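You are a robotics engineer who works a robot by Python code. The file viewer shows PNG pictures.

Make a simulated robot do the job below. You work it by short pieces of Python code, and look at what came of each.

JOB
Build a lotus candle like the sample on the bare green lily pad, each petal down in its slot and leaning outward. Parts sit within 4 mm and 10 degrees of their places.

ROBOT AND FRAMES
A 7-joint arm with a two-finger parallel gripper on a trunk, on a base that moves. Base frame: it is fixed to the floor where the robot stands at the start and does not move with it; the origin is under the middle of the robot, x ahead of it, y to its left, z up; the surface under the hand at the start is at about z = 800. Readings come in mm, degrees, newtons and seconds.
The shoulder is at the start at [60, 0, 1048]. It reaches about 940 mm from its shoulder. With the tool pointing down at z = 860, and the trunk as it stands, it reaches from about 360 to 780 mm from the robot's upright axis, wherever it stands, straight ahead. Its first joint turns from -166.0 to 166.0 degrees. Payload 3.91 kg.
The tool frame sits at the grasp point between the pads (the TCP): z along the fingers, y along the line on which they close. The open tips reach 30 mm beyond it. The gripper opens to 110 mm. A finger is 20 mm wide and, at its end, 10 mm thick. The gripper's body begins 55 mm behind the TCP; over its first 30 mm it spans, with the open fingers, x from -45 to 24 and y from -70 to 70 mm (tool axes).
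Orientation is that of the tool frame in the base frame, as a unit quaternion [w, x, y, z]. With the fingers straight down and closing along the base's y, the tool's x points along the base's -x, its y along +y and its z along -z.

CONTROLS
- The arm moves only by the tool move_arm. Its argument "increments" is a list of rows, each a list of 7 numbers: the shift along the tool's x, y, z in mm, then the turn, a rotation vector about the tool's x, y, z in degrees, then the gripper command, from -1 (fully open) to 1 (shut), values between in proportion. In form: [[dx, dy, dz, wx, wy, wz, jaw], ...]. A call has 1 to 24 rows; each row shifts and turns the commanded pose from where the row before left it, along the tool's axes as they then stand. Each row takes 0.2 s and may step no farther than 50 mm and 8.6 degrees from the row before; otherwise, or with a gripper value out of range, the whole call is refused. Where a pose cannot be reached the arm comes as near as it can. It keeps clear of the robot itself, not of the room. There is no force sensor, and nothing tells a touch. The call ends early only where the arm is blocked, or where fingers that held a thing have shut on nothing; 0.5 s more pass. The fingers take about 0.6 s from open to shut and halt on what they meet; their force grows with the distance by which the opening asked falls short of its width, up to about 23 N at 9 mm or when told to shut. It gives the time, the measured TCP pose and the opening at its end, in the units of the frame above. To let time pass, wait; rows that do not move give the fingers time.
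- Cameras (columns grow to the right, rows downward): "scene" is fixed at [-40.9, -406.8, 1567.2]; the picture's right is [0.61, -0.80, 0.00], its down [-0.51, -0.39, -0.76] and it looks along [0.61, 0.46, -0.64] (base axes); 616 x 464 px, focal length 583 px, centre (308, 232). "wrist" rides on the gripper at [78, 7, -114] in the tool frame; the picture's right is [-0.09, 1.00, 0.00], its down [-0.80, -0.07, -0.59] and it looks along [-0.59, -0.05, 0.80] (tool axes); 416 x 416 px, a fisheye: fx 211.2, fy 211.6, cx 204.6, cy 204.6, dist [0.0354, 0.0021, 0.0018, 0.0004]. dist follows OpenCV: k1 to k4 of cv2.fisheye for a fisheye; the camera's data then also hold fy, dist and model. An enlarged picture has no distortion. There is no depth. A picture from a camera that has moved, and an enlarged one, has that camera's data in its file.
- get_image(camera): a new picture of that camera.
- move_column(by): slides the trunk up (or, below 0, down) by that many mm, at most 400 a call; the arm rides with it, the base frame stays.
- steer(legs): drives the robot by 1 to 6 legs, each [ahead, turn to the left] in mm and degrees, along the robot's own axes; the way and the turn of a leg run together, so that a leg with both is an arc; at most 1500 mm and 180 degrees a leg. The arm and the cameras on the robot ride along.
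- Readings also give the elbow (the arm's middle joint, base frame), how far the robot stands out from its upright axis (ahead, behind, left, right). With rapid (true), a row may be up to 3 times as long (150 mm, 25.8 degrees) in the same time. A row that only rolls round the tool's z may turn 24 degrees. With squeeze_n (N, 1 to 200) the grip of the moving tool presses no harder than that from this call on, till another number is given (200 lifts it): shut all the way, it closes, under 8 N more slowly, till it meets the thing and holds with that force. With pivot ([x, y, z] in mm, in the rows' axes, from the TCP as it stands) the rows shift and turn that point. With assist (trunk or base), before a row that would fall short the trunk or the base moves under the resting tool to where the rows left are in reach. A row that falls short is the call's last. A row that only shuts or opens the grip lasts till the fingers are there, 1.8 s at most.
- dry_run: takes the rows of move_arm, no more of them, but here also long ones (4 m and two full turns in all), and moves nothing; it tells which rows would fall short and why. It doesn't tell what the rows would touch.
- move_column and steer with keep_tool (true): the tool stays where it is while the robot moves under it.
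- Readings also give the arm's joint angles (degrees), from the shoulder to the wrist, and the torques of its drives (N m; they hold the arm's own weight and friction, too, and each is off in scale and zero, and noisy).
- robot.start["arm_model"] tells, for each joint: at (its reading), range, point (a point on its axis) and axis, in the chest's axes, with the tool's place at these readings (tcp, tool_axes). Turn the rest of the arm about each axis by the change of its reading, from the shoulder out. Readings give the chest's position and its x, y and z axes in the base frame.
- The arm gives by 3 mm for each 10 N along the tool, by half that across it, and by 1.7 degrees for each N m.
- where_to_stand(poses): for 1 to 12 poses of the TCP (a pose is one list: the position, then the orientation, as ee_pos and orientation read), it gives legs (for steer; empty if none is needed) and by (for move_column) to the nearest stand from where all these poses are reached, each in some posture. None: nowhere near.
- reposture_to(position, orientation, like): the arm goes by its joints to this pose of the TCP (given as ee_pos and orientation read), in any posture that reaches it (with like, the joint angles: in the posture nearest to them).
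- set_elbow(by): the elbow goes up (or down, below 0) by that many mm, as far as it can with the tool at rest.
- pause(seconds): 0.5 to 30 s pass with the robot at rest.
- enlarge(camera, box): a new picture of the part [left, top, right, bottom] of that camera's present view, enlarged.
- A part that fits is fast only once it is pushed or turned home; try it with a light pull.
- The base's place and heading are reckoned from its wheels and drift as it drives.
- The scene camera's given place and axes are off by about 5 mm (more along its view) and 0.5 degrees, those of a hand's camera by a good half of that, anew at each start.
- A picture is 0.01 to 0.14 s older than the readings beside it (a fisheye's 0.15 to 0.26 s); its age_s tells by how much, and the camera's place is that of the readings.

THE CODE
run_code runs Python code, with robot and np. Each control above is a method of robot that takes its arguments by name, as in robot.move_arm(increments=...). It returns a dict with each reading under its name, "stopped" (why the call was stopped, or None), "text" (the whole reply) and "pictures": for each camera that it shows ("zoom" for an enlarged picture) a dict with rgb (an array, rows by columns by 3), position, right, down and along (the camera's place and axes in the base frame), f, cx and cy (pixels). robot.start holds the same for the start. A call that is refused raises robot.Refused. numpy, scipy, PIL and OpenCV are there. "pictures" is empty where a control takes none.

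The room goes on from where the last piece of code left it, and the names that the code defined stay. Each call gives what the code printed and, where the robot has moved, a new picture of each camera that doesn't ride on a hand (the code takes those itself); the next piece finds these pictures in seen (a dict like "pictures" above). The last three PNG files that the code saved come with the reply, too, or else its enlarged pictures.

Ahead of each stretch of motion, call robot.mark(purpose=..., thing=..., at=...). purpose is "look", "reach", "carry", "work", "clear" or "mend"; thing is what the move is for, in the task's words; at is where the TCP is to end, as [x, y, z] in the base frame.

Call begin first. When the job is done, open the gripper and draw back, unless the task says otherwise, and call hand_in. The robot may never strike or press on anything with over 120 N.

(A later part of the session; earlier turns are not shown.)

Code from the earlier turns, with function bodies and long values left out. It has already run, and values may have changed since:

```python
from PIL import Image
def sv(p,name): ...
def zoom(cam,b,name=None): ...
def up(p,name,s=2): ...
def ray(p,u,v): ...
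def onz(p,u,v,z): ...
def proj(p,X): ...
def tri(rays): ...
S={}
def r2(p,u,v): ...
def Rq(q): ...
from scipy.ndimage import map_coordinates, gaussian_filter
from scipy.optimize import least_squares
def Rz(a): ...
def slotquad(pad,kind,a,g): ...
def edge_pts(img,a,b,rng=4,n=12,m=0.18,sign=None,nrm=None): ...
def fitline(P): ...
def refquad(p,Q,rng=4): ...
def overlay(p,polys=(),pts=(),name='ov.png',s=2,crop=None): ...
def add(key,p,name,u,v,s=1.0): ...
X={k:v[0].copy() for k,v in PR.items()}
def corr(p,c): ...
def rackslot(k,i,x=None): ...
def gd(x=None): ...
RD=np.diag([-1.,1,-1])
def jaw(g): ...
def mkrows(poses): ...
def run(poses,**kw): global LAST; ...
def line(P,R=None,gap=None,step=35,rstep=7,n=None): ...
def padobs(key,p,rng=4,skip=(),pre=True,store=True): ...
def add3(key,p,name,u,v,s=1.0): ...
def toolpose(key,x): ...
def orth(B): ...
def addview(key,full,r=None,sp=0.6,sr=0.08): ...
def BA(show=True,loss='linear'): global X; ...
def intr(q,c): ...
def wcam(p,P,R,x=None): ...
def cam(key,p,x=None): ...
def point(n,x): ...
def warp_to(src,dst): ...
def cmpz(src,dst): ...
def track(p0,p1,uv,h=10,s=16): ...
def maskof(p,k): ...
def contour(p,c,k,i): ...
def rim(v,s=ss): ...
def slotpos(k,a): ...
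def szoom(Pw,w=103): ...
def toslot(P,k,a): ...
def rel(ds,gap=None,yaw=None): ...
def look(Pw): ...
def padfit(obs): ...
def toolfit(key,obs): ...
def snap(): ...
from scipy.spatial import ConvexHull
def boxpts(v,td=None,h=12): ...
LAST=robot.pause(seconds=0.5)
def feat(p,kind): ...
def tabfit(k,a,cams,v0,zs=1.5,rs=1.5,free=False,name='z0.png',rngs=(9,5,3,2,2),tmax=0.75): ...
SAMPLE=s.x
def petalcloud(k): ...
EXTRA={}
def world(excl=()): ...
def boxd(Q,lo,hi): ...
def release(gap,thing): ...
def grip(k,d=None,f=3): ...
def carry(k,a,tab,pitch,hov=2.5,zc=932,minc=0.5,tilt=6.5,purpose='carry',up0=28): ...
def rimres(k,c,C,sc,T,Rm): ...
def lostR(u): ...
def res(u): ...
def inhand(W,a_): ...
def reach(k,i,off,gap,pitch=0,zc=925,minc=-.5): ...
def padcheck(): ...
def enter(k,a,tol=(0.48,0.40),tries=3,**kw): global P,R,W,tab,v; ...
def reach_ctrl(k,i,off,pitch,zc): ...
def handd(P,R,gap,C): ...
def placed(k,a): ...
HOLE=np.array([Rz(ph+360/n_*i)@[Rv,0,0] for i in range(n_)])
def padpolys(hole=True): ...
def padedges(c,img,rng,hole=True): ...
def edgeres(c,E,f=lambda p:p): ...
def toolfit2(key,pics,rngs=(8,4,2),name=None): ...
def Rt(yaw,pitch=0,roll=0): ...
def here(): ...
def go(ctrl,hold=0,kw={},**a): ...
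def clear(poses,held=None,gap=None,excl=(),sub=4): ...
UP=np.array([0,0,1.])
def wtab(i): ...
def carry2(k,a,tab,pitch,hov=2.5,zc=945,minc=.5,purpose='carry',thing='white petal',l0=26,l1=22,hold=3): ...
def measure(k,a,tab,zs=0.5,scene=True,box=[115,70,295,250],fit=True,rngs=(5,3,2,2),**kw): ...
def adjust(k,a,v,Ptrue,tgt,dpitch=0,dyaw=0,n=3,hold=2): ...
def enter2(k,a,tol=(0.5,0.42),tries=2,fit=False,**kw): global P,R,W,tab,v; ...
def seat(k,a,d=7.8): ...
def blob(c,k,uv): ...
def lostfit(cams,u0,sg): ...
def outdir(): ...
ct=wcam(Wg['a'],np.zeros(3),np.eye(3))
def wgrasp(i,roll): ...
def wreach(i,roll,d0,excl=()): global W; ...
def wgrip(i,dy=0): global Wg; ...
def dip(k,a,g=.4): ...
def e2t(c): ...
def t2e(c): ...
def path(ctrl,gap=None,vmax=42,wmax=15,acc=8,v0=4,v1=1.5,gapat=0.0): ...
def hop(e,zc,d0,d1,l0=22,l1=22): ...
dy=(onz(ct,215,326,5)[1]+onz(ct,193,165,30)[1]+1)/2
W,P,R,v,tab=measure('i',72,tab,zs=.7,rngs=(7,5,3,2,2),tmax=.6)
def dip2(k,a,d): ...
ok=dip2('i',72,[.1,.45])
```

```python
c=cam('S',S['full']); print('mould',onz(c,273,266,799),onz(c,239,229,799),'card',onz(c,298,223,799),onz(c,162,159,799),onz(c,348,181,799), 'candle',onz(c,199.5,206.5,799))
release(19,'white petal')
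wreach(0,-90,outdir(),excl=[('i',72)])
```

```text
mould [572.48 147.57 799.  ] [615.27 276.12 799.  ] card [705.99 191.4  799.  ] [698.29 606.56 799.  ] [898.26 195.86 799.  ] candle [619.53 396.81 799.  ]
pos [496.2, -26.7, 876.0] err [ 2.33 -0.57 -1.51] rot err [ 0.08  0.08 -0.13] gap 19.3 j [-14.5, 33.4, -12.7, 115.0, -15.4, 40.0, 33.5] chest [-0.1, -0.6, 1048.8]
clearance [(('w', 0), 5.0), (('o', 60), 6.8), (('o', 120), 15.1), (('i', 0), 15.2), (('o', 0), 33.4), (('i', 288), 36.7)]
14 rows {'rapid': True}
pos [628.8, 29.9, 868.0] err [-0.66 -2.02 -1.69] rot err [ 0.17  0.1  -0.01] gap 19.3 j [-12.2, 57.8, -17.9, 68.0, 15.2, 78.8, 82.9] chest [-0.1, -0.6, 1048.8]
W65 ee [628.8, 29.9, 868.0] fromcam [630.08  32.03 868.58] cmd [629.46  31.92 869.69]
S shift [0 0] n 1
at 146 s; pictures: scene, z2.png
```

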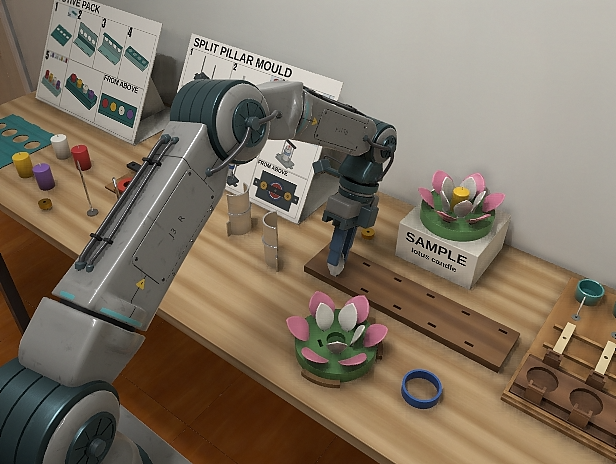

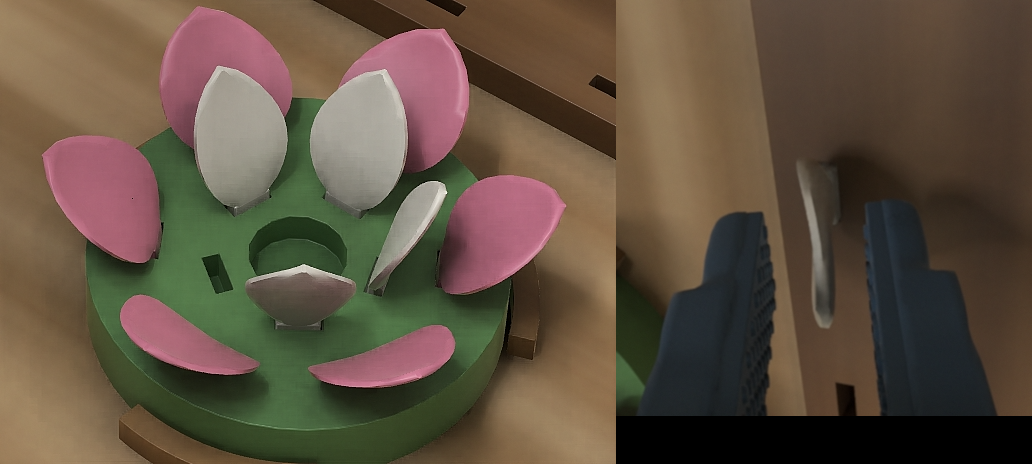

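```python
tab=wgrip(0,0); tab[1]=6.15
OFF=np.array([.4,-.1,-.2])
carry2('i',144,tab,18,hov=2.4)
W,P,R,v,tab=measure('i',144,tab,zs=.7,rngs=(7,5,3,2,2),tmax=.6)
```

```text
pos [628.4, 29.7, 868.0] err [-1.06 -2.22 -1.69] rot err [0.09 0.18 0.  ] gap 4.4 j [-12.2, 57.8, -17.8, 68.1, 15.1, 78.8, 82.9] chest [-0.1, -0.6, 1048.8]
W66 ee [628.4, 29.7, 868.0] fromcam [629.67  31.76 868.69] cmd [629.46  31.92 869.69]
tab [ 0.33  6.65 65.15]
clearance [(('i', 216), 8.0), (('i', 72), 8.0), (('o', 120), 14.9), (('o', 180), 17.5), (('o', 60), 23.8), (('i', 0), 44.9)]
21 rows {'rapid': True}
pos [448.4, -42.3, 888.5] err [ 0.35 -1.47 -1.36] rot err [0.05 0.21 0.01] gap 4.4 j [-8.2, 20.5, -9.9, 136.8, -39.5, 10.7, -16.8] chest [-0.1, -0.6, 1048.8]
W67 ee [448.4, -42.3, 888.5] fromcam [449.65 -39.76 888.38] cmd [448.05 -40.83 889.86]
W67 [27, 56] rms 0.26 v [-0.39  0.29  0.43  0.01  0.01 -0.04] tool [448.63 -40.74 888.87] -cmd [ 0.58  0.09 -0.99] [ 0.02  0.2  -0.01]
predicted [ 0.16 -0.14  1.57]
tab in slot frame [ 0.17 -1.04  1.57 -0.39 -1.88  0.07  4.6  13.9 ] rms px 0.18 [27, 23]
tab in tool [-0.58  6.16 65.14]
at 152 s; pictures: scene, z0.png, z1.png
```

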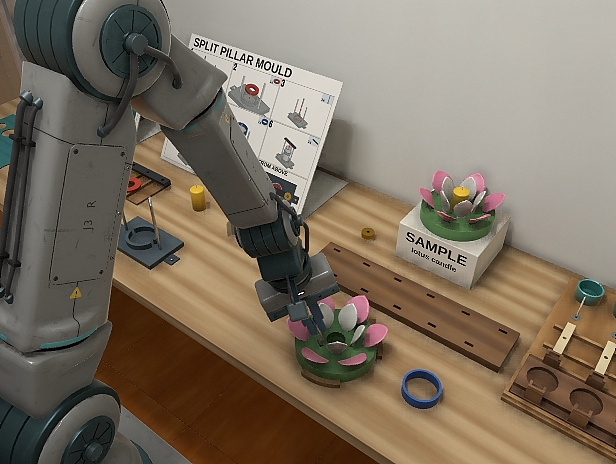

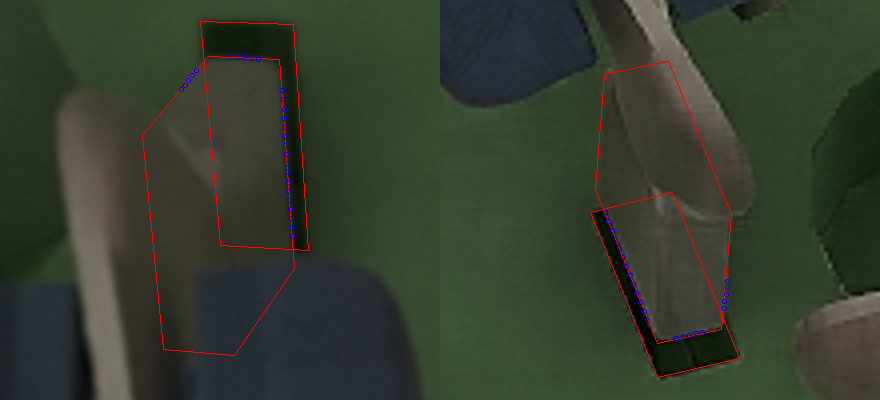

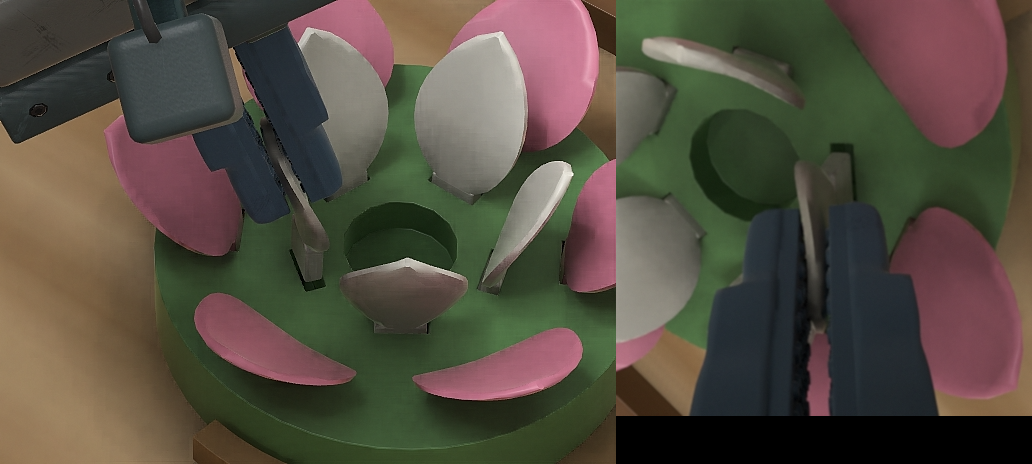

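```python
ok=enter2('i',144,tmax=.6,fit=True,tol=(.55,.45)); print(ok)
if ok: seat('i',144,7.5)
```

```text
pos [448.6, -42.9, 890.0] err [ 0.89 -1.4   0.81] rot err [ 0.06  0.19 -0.09] gap 4.4 j [-8.2, 20.4, -10.0, 137.0, -39.6, 10.6, -16.8] chest [-0.1, -0.6, 1048.8]
W68 ee [448.6, -42.9, 890.0] fromcam [448.74 -40.56 887.8 ] cmd [447.71 -41.5  889.19]
W68 [25, 53] rms 0.28 v [-0.79  0.52 -0.05  0.01  0.01 -0.01] tool [447.88 -41.21 888.85] -cmd [ 0.17  0.28 -0.35] [ 0.02  0.19 -0.06]
predicted [ 0.49 -0.22  1.55]
tab in slot frame [ 0.42 -0.26  1.45 -0.68 -1.63  0.03  4.6  13.9 ] rms px 0.14 [27, 23]
tab in tool [-0.62  6.12 65.26]
pos [448.4, -42.9, 884.0] err [ 0.62 -1.22 -1.14] rot err [-0.    0.31 -0.01] gap 4.4 j [-8.9, 21.2, -10.9, 136.9, -40.1, 9.9, -16.1] chest [-0.1, -0.6, 1048.8]
W69 ee [448.4, -42.9, 884.0] fromcam [448.16 -42.02 883.21] cmd [447.78 -41.68 885.14]
W69 [24, 46] rms 0.37 v [-0.01  1.21  1.92  0.02 -0.01 -0.05] tool [448.27 -41.25 885.52] -cmd [0.49 0.43 0.38] [-0.01  0.28 -0.02]
tab now [ 0.15 -0.38 -1.89]
blade tip shift px 0
True
pos [447.2, -42.7, 875.6] err [-0.58 -1.02 -2.04] rot err [-0.1   0.    0.01] gap 4.4 j [-11.1, 22.5, -13.4, 137.4, -41.3, 7.8, -14.6] chest [-0.2, -0.6, 1048.8]
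at 154 s; pictures: scene, z1.png, z0.png
```

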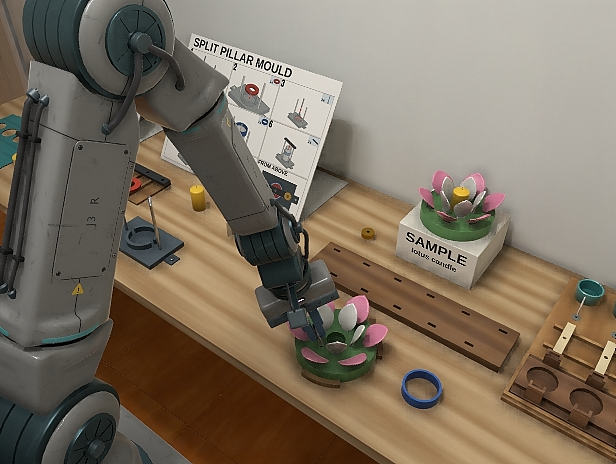

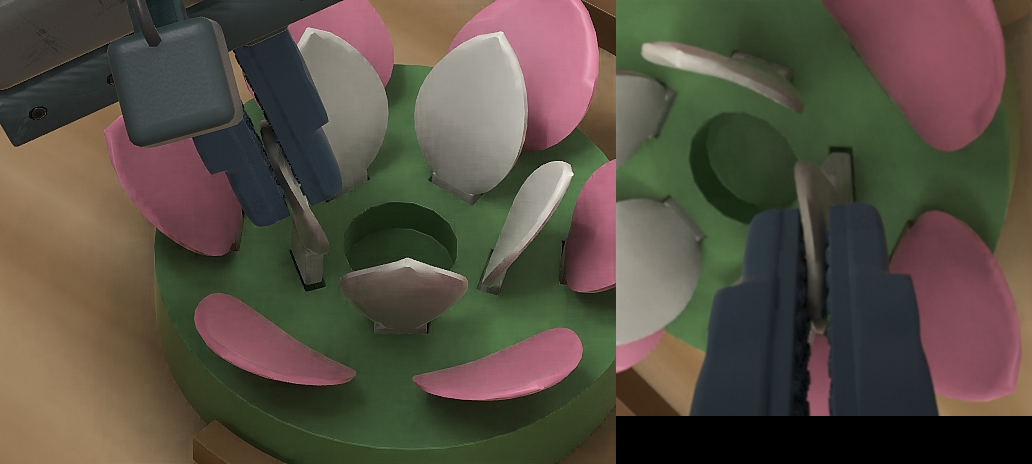

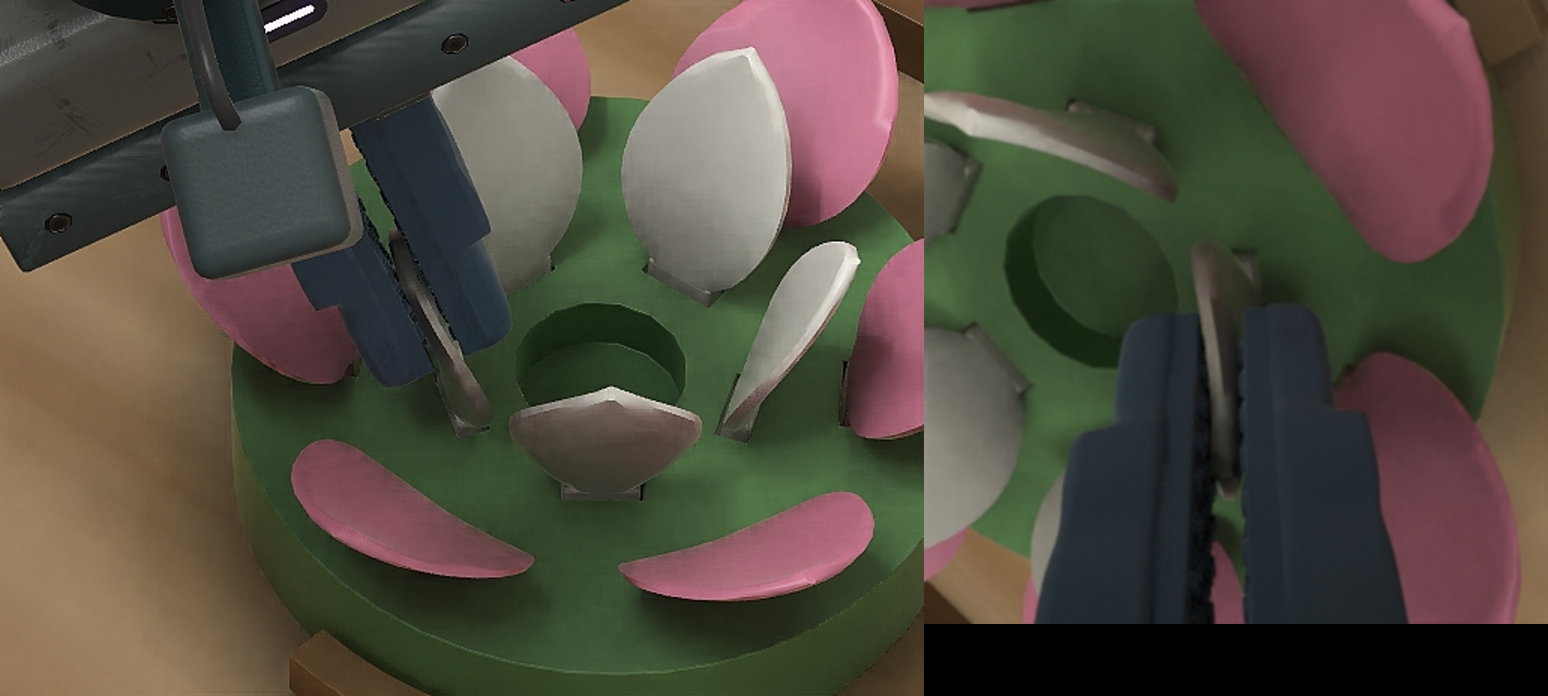

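```python
def yel(p):
    a=p['rgb'].astype(float); return gaussian_filter((a[...,0]-a[...,2])/(a[...,0]+a[...,2]+10)*100,.6)
th=np.radians(np.arange(0,360,4)); CIR=np.stack([np.cos(th),np.sin(th),0*th],1)
def cyl(u,e=1.5): return np.vstack([u[:3]+CIR*(u[3]-de)+[0,0,z] for de,z in ((0.3,0),(0,0.5),(0,u[4]-e),(e*.3,u[4]-e*.3),(e,u[4]))])
def cylfit(cams,u0,sg,F=yel,rngs=(8,4,2),thr=4,zmax=99):
    u=np.array(u0,float); u0=u.copy(); sg=np.array(sg,float); Fs=[F(c) for c in cams]
    for rng in rngs:
        E=[]
        for ci,c in enumerate(cams):
            Q=cyl(u); U=proj(c,Q); hv=ConvexHull(U).vertices
            for i,j in zip(hv,np.roll(hv,-1)):
                A,B=U[i],U[j]; L=np.linalg.norm(B-A)
                if L<.8: continue
                d=(B-A)/L; N=np.array([d[1],-d[0]]); N*=np.sign(N@(A-U.mean(0)))
                for q in edge_pts(Fs[ci],A,B,rng,n=max(1,int(L/4)),m=.05 if L>8 else .5,sign=-1,nrm=N):
                    z=Q[i][2]+(Q[j][2]-Q[i][2])*((q[:2]-A)@d)/L-u[2]
                    if q[2]>thr and z<zmax: E.append((ci,i,j,q[:2]))
        def res(w):
            Us=[proj(c,cyl(u0+w*sg)) for c in cams]; o=[]
            for ci,i,j,q in E:
                d=Us[ci][j]-Us[ci][i]; o.append((q-Us[ci][i])@np.array([d[1],-d[0]])/np.linalg.norm(d)/.5)
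            o=np.array(o); return np.r_[o/(1+(o/2)**2)**.35,w]
        s=least_squares(res,(u-u0)/sg); u=u0+s.x*sg
    print('cyl',u,'rms',np.sqrt((s.fun**2).mean())*.5,[sum(e[0]==i for e in E) for i in range(len(cams))]); return u,E
def cylshow(cams,u,E,name='z0.png',extra=None):
    im=Image.new('RGB',(600*len(cams),750))
    for ci,c in enumerate(cams):
        U=proj(c,cyl(u)); m=U.mean(0).astype(int)
        im.paste(overlay(c,[U[ConvexHull(U).vertices]]+([proj(c,extra)] if extra is not None else []),[e[3] for e in E if e[0]==ci],name=None,s=3,crop=(m[0]-100,m[1]-125,m[0]+100,m[1]+125)),(600*ci,0))
    im.save(name)
c=cam('S',szoom([619,397,825])); CAN,E=cylfit([c],[619.5,396.8,799.3,15,50],[5,5,.01,2,5]); cylshow([c],CAN,E)
c=cam('S',S['sample']); u,E=cylfit([c],[*SAMPLE[:2],SAMPLE[2]-10.5,15,50],[.5,.5,.01,2,5]); cylshow([c],u,E,'z1.png')
c=cam('S',S['full'])
def top(base,uv):
    b=onz(c,*base,799.3); zs=np.arange(800,1100); return b[:2],zs[np.linalg.norm(proj(c,[[b[0],b[1],z] for z in zs])-uv,axis=1).argmin()]
print(top((239,229),(236,187)),top((158,252),(151,197)),top((128,237),(114,178)))
for yaw in (0,9,18,27,36):
    print(yaw,[round(min(handd(X['pad'][:3]+[0,0,h+30+dz],Rt(yaw),36,placed('i',b)) for b in range(0,360,72) for dz in (0,5,10)),1) for h in (20,24,28)])
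```

```text
cyl [616.46 393.46 799.3   14.76  49.27] rms 0.3571607156780959 [137]
cyl [ 818.92 -102.18  896.38   14.67   49.81] rms 0.29184299859134905 [81]
(array([615.01, 275.85]), np.int64(906)) (array([463.82, 353.93]), np.int64(932)) (array([457.31, 437.6 ]), np.int64(944))
0 [np.float64(3.2), np.float64(4.7), np.float64(6.3)]
9 [np.float64(3.2), np.float64(4.7), np.float64(6.3)]
18 [np.float64(3.2), np.float64(4.8), np.float64(6.3)]
27 [np.float64(3.2), np.float64(4.7), np.float64(6.3)]
36 [np.float64(3.2), np.float64(4.7), np.float64(6.3)]
at 154 s; pictures: z0.png, z1.png
```

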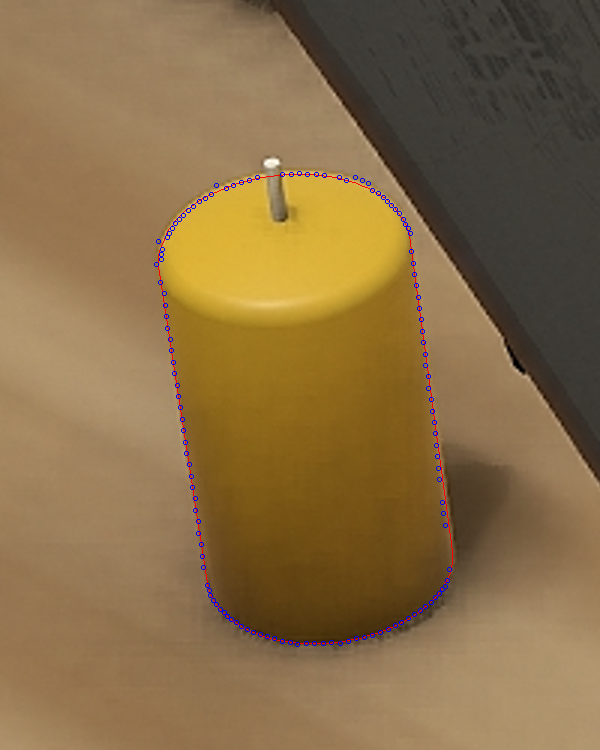

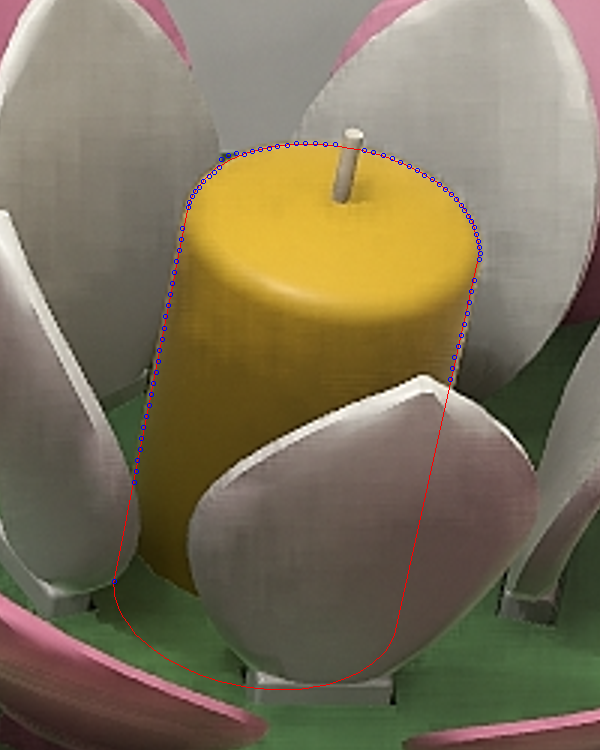

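```python
for n,b,r_,h in (('m1',(572,148),32,910),('m2',(615,276),32,910),('rod1',(464,354),4,935),('rod2',(457,438),4,947)):
    EXTRA[n]=np.vstack([np.array([*b,z])+CIR[::4]*r_ for z in np.arange(h,800,-6)])
release(19,'white petal')
g=np.array([CAN[0],CAN[1],862.8])
c=hop(np.r_[g,0,0,0],972,outdir(),UP,25,30)
assert clear(path(c,gap=56,gapat=.35)[0],excl=[('i',144)])>2
robot.mark(purpose='reach',thing='yellow candle',at=g.tolist())
go(c,gap=56,gapat=.35,hold=1)
W=snap(); cw=cam(W['key'],W['a']); u,E=cylfit([cw],[CAN[0],CAN[1],799.3,14.85,49.5],[5,5,.3,.1,.2],rngs=(16,8,4,2)); 
U=proj(cw,cyl(u)); overlay(cw,[U[ConvexHull(U).vertices]],name='z0.png'); print('candle - tool',u[:2]-toolpose(W['key'],X)[0][:2])
up(zoom('scene',[278,290,398,380]),'z1.png')
```

```text
pos [447.1, -42.6, 875.5] err [-0.68 -0.92 -2.14] rot err [-0.1   0.    0.01] gap 19.5 j [-11.2, 22.5, -13.5, 137.4, -41.3, 7.8, -14.5] chest [-0.1, -0.6, 1048.8]
clearance [(('o', 180), 7.0), (('o', 120), 7.4), (('i', 216), 15.0), (('i', 72), 15.9), ('m2', 23.2), (('i', 288), 36.9)]
22 rows {}
pos [616.6, 392.0, 861.5] err [ 0.14 -1.46 -1.3 ] rot err [0.23 0.23 0.  ] gap 56.2 j [-33.5, 61.8, 3.7, 55.6, -3.3, 62.7, 36.7] chest [-0.1, -0.5, 1048.8]
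W70 ee [616.6, 392.0, 861.5] fromcam [616.87 393.82 861.57] cmd [616.46 393.46 862.8 ]
cyl [615.61 392.73 799.14  14.7   49.43] rms 0.285734901953339 [63]
candle - tool [-1.12 -0.18]
at 160 s; pictures: scene, z0.png, z1.png
```

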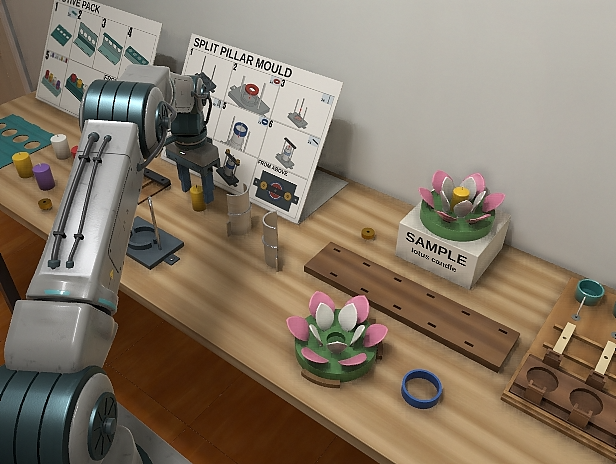

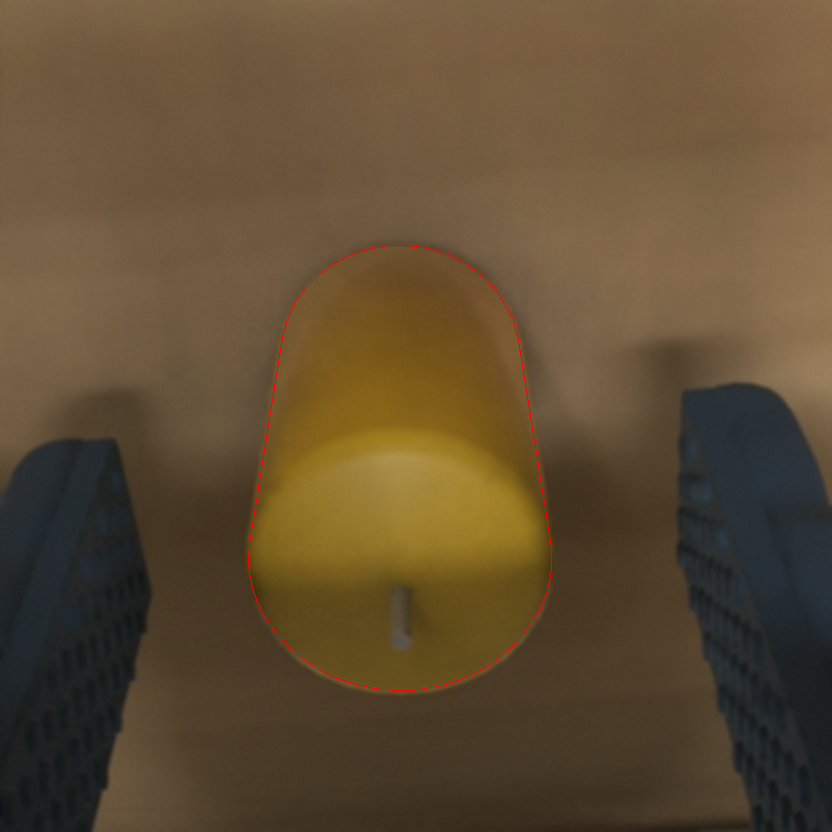

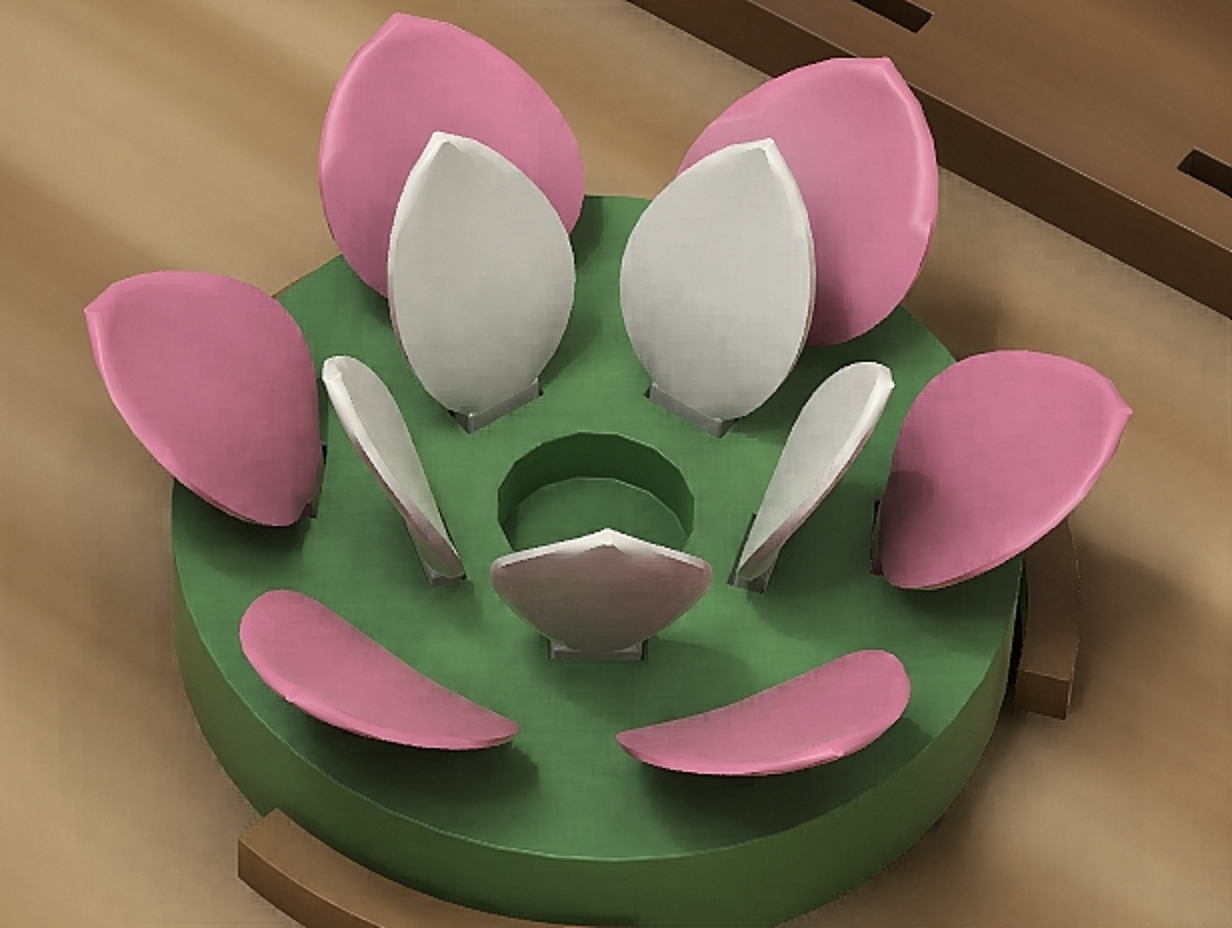

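```python
q=cam('S',szoom(X['pad'][:3])); E=padedges(q,gaussian_filter(q['rgb'][:,:,1].astype(float),.5),4)
s=least_squares(lambda d:edgeres(q,E,lambda p:p+[d[0],d[1],0]),[0,0],loss='soft_l1'); print('hole shift',s.x,len(E))
run(rel([[0,0,0]],gap=0),squeeze_n=9)
assert 28<LAST['finger_gap']<31
Wg=snap(); cw=cam(Wg['key'],Wg['a']); u,E=cylfit([cw],[u[0],u[1],799.3,14.85,49.5],[5,5,.1,.1,.2]); P_,R_,_=toolpose(Wg['key'],X); cb=R_.T@(u[:3]-P_); print(cb)
e=X['pad'][:3]+[0,0,2.8]-RD@cb-[0,-.2,-.4]
c=hop(np.r_[e,0,0,0],1002,UP,UP,30,50); held=cb+(cyl(np.array([0,0,0,15,50.])))@RD
assert clear(path(c,v0=3,v1=1.2)[0],held=held,gap=30)>2
robot.mark(purpose='carry',thing='yellow candle',at=(e-[0,0,13.5]).tolist())
go(c,v0=3,v1=1.2,vmax=48,acc=9,hold=2)
def cmeas(z):
    W=snap(); W['pad']=zoom('wrist',[165,125,240,200]); P,R=toolfit2(W['key'],[W['pad']],name='z1.png'); W['s']=szoom(X['pad'][:3]+[0,0,20]); up(W['s'],'z2.png')
    print('from tool',P+R@cb-X['pad'][:3]); cams=[cam(W['key'],W['a']),cam('S',W['s'])]
    u,E=cylfit(cams,[*(P+R@cb),14.8,49.5],[2,2,.7,.1,.2],rngs=(5,3,2)); cylshow(cams,u,E,extra=X['pad'][:3]+HOLE); print('fit',u[:3]-X['pad'][:3]); return W,P,R,u[:3]-X['pad'][:3]
W,P,R,v=cmeas(2.8)
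```

```text
hole shift [-0.02  0.01] 37
pos [616.4, 393.4, 861.8] err [-0.06 -0.06 -1.  ] rot err [0.23 0.23 0.11] gap 29.2 j [-33.5, 61.9, 3.6, 55.5, -3.3, 62.8, 36.7] chest [-0.1, -0.5, 1048.8]
W71 ee [616.4, 393.4, 861.8] fromcam [615.9  394.61 861.49] cmd [616.46 393.46 862.8 ]
cyl [615.76 394.21 799.28  14.7   49.43] rms 0.36617893356048686 [63]
[ 0.15 -0.02 62.36]
clearance [(('i', 0), 7.2), (('i', 72), 7.4), (('i', 288), 7.6), (('i', 144), 7.9), (('i', 216), 8.0), ('m2', 23.8)]
23 rows {}
pos [484.4, -67.0, 889.0] err [ 2.47 -1.94  0.04] rot err [0.23 0.23 0.11] gap 28.8 j [7.0, 27.5, -2.5, 119.9, 2.4, 32.9, -11.3] chest [-0.1, -0.6, 1048.8]
W72 ee [484.4, -67.0, 889.0] fromcam [482.51 -67.01 886.7 ] cmd [481.93 -65.06 888.96]
W72 [43] rms 0.48 v [ 0.04  0.16 -0.46 -0.01  0.01 -0.  ] tool [483.49 -66.84 887.39] -cmd [ 1.56 -1.78 -1.57] [0.24 0.21 0.07]
from tool [ 1.33 -1.32  1.63]
cyl [482.03 -66.64 826.51  14.46  50.07] rms 0.534422941718554 [71, 65]
fit [ 0.25 -1.36  3.11]
at 166 s; pictures: scene, z1.png, z2.png, z0.png
```

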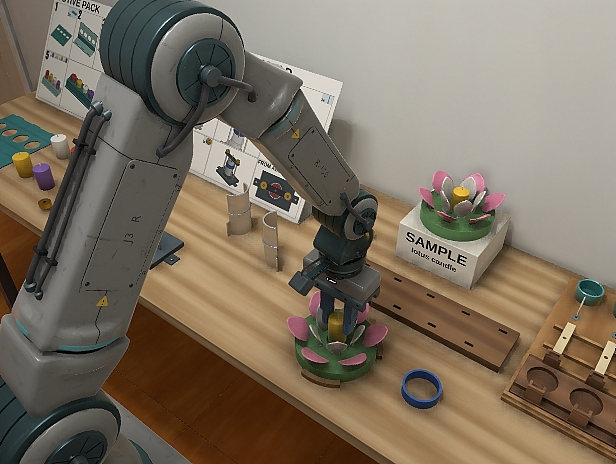

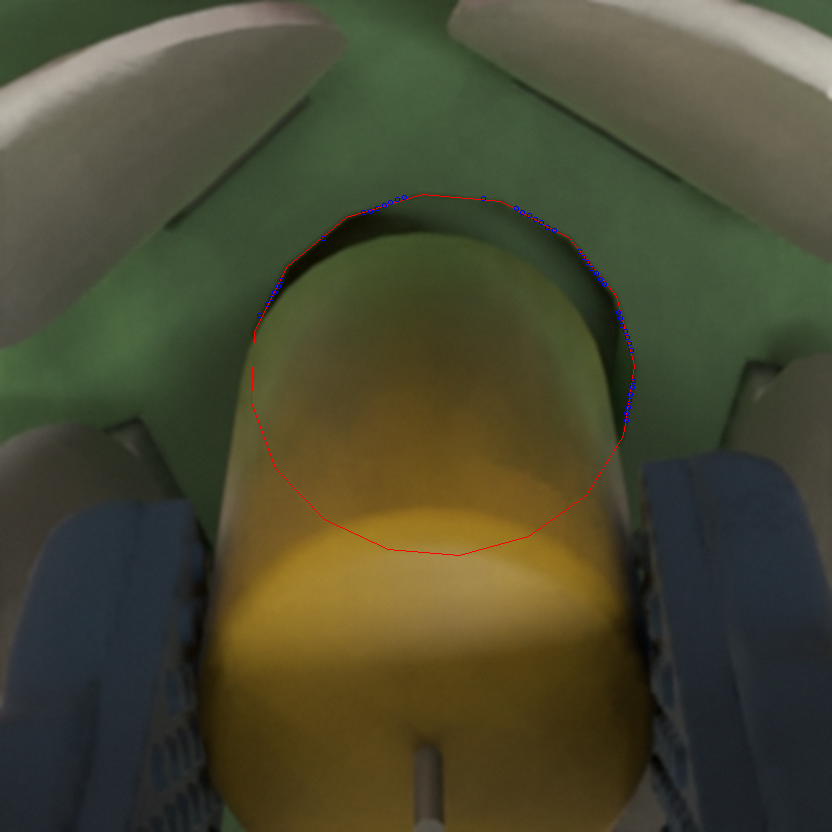

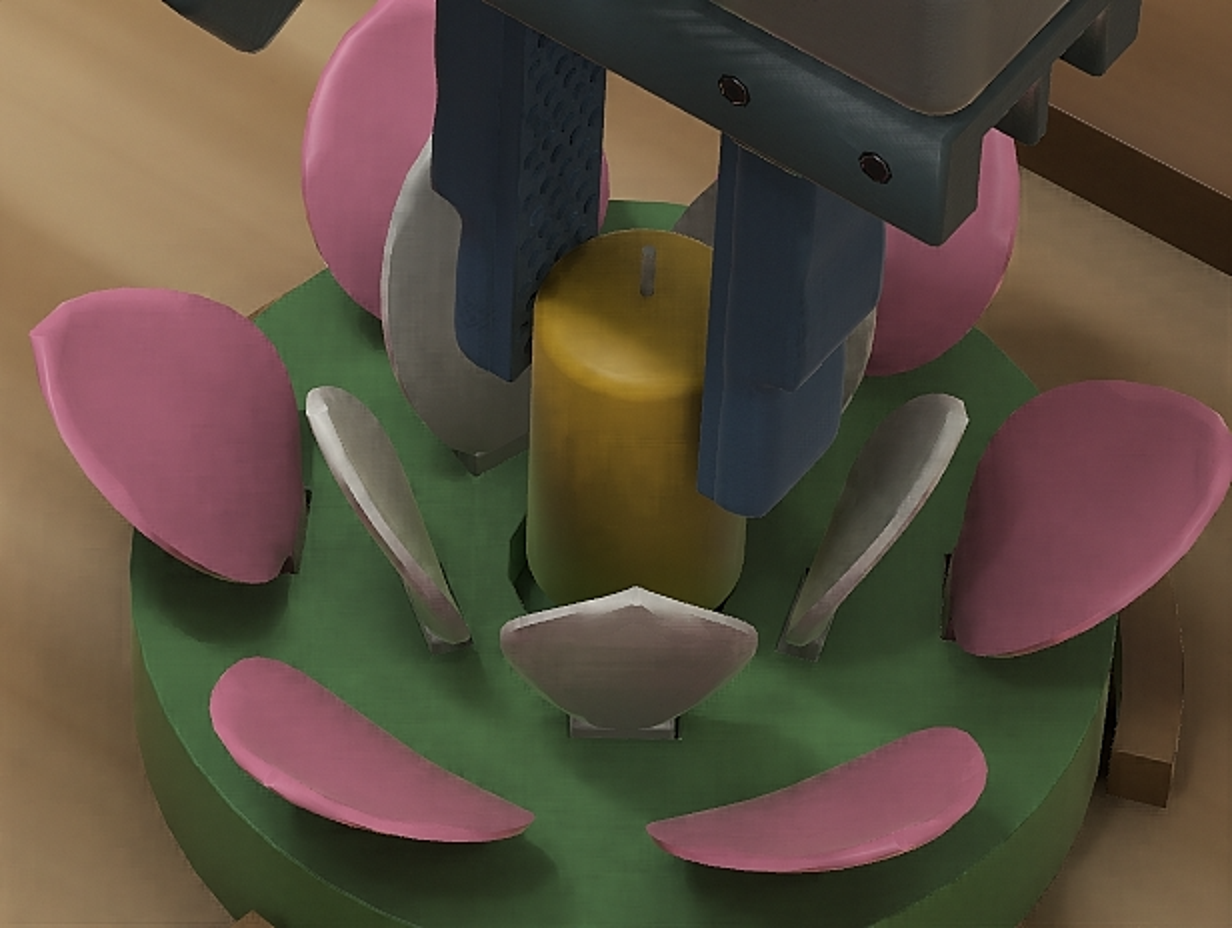

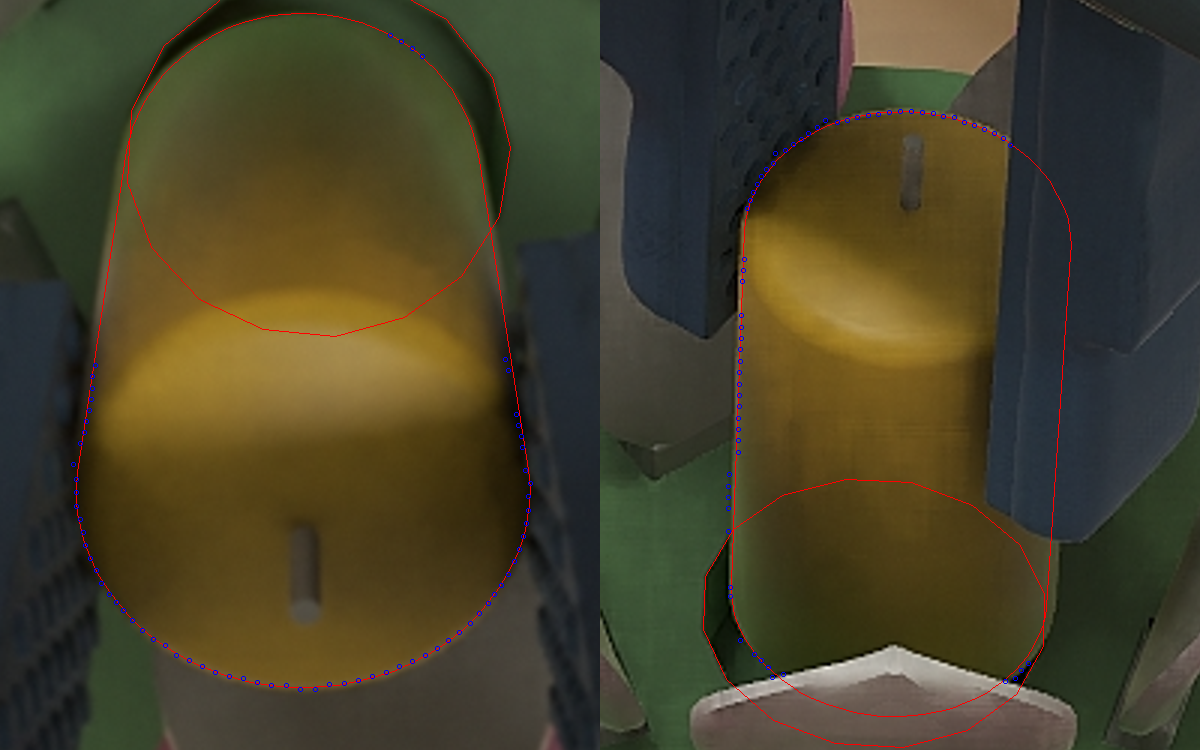

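```python
run(rel([[-.4,.4,-.3],[-.7,.7,-.6],[-.7,.7,-.6],[-.7,.7,-.6]]))
def cmeas():
    W=snap(); W['pad']=zoom('wrist',[165,125,240,200]); P,R=toolfit2(W['key'],[W['pad']]); W['s']=szoom(X['pad'][:3]+[0,0,20])
    v=P+R@cb-X['pad'][:3]; print('from tool',v); cams=[cam(W['key'],W['a']),cam('S',W['s'])]
    cylshow(cams,np.r_[P+R@cb,15,50],[],extra=X['pad'][:3]+HOLE); up(W['pad'],'z1.png'); up(W['s'],'z2.png'); return W,P,R,v
W,P,R,v=cmeas()
```

```text
pos [481.7, -65.5, 886.3] err [ 0.47 -1.14 -2.06] rot err [0.23 0.23 0.11] gap 28.8 j [6.9, 27.5, -2.5, 120.2, 2.4, 32.6, -11.1] chest [-0.1, -0.6, 1048.8]
W73 ee [481.7, -65.5, 886.3] fromcam [482.45 -65.3  886.35] cmd [481.23 -64.36 888.36]
W73 [49] rms 0.33 v [-0.    0.02 -0.82  0.   -0.    0.  ] tool [482.07 -65.38 885.51] -cmd [ 0.84 -1.02 -2.85] [0.27 0.23 0.12]
from tool [-0.12  0.17 -0.25]
at 167 s; pictures: scene, z0.png, z1.png, z2.png
```

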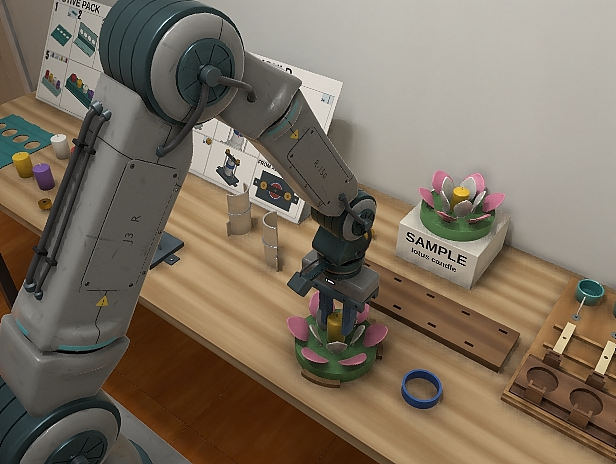

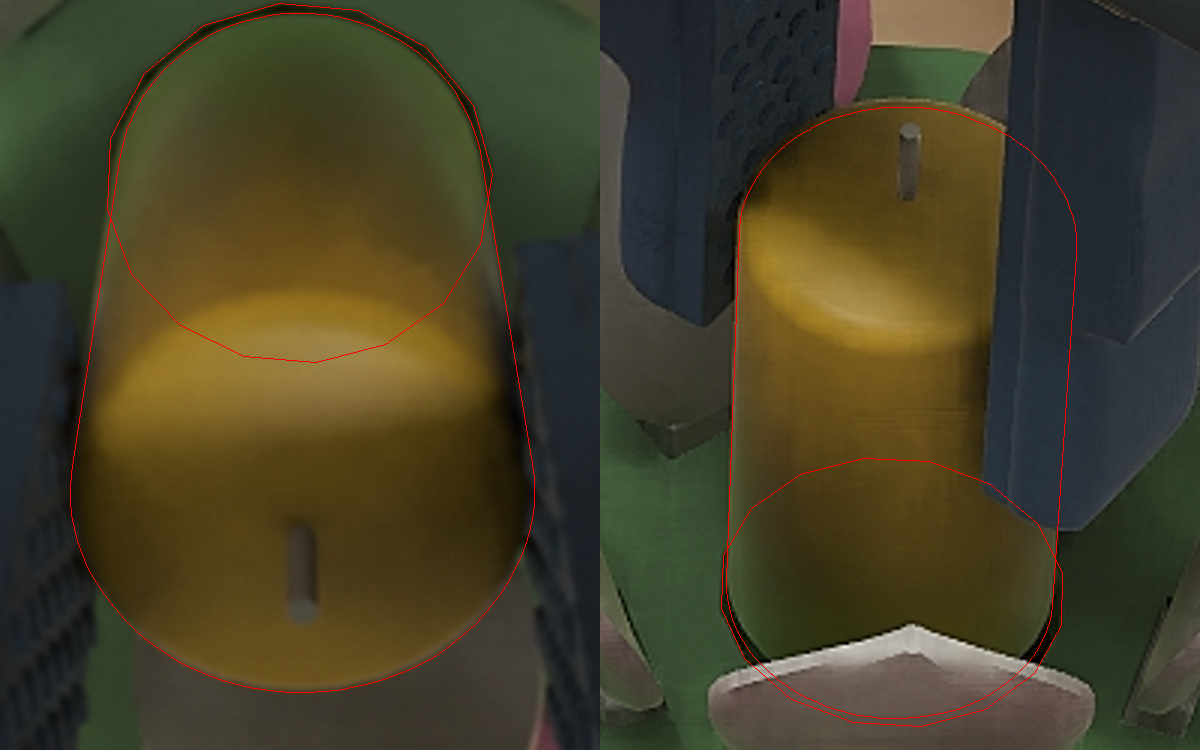

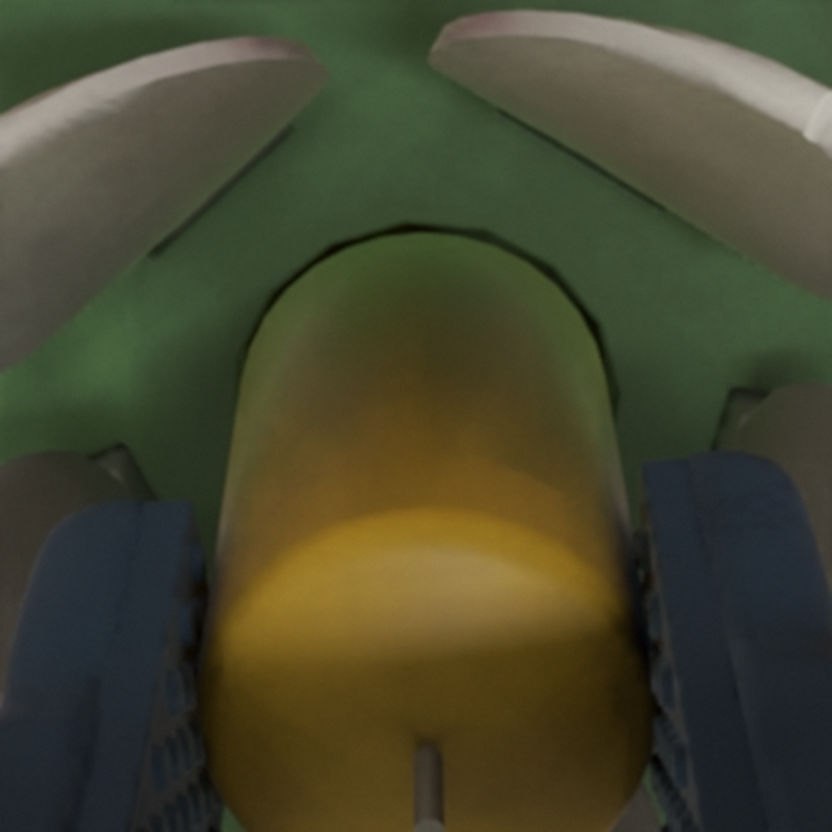

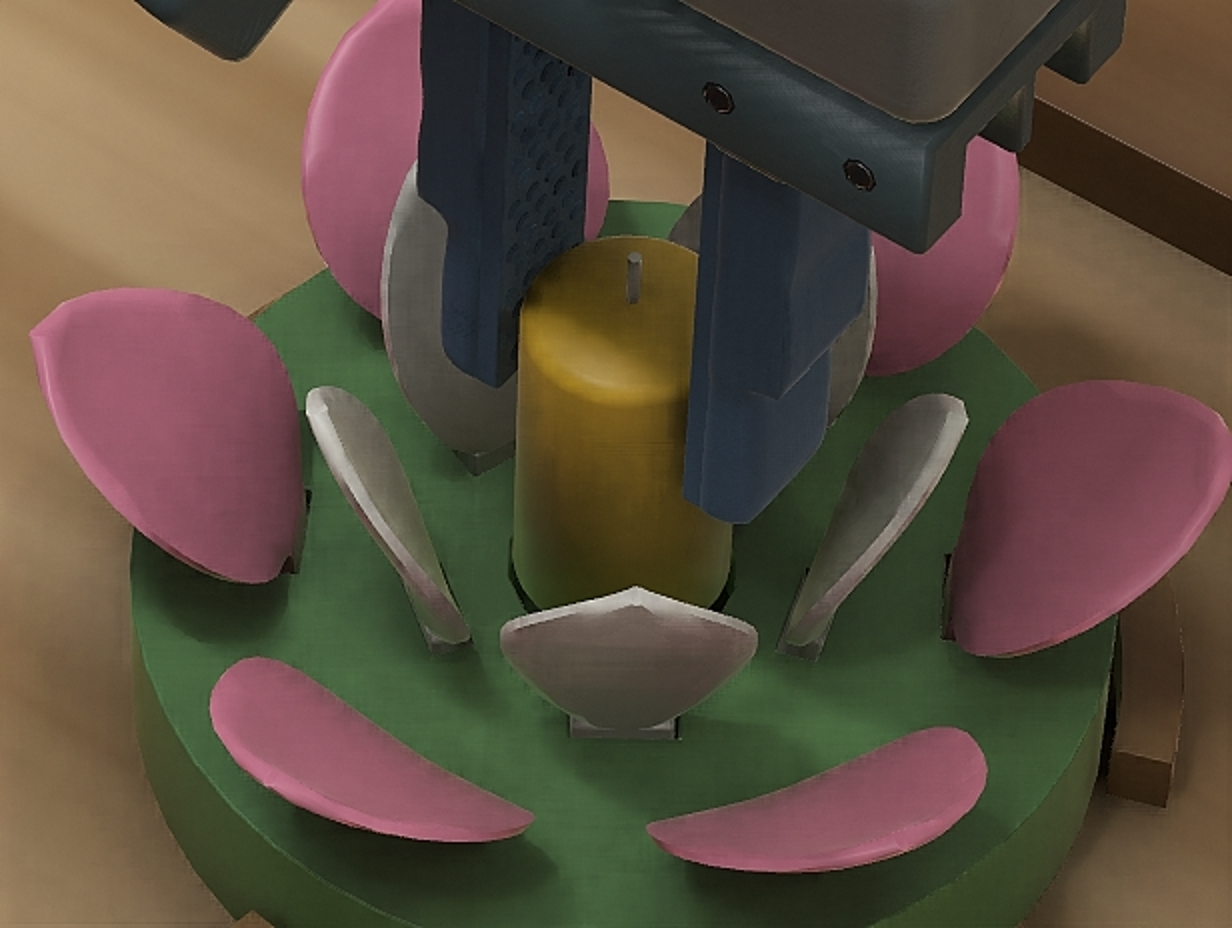

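```python
run(rel([[0,0,-1.3],[0.1,-.1,-2.8],[.2,-.2,-4.2]]))
s2=szoom(X['pad'][:3]+[0,0,20]); uv,c_=track(W['s'],s2,np.array([316.,140]),h=16,s=20); print(uv-[316,140],c_)
if uv[1]-140>5:
    run(rel([[0,0,-2],[0,0,-4.3],[0,0,-6.2],[0,0,-7.4],[0,0,-8],[0,0,-8]]))
a_,s2=look(X['pad'][:3]+[0,0,20]); uv,c_=track(W['s'],s2,np.array([316.,140]),h=16,s=40); print(uv-[316,140],c_)
print(track(W['a'],a_,np.array([205.,305]),h=25,s=10))
u,E=cylfit([cam('S',s2)],[*X['pad'][:2],812.5,14.7,49.5],[.2,.2,3,.1,.05]); print(u[:3]-X['pad'][:3])
```

```text
pos [482.0, -66.4, 884.7] err [ 0.57 -1.84  0.54] rot err [0.23 0.23 0.11] gap 28.8 j [6.9, 28.0, -2.4, 120.2, 2.4, 32.1, -11.2] chest [-0.1, -0.6, 1048.8]
[-0.06  8.09] 0.9914921
pos [481.2, -67.5, 874.9] err [-0.23 -2.94 -1.26] rot err [0.34 0.11 0.11] gap 28.8 j [7.2, 29.0, -2.2, 120.5, 2.6, 30.7, -11.5] chest [-0.1, -0.6, 1048.9]
[-1.69 31.73] 0.87738794
(array([204.91, 305.13]), np.float32(0.985889))
cyl [481.45 -64.86 811.72  15.13  49.5 ] rms 0.4936604404487909 [57]
[ -0.33   0.42 -11.68]
at 169 s; pictures: scene, z0.png
```

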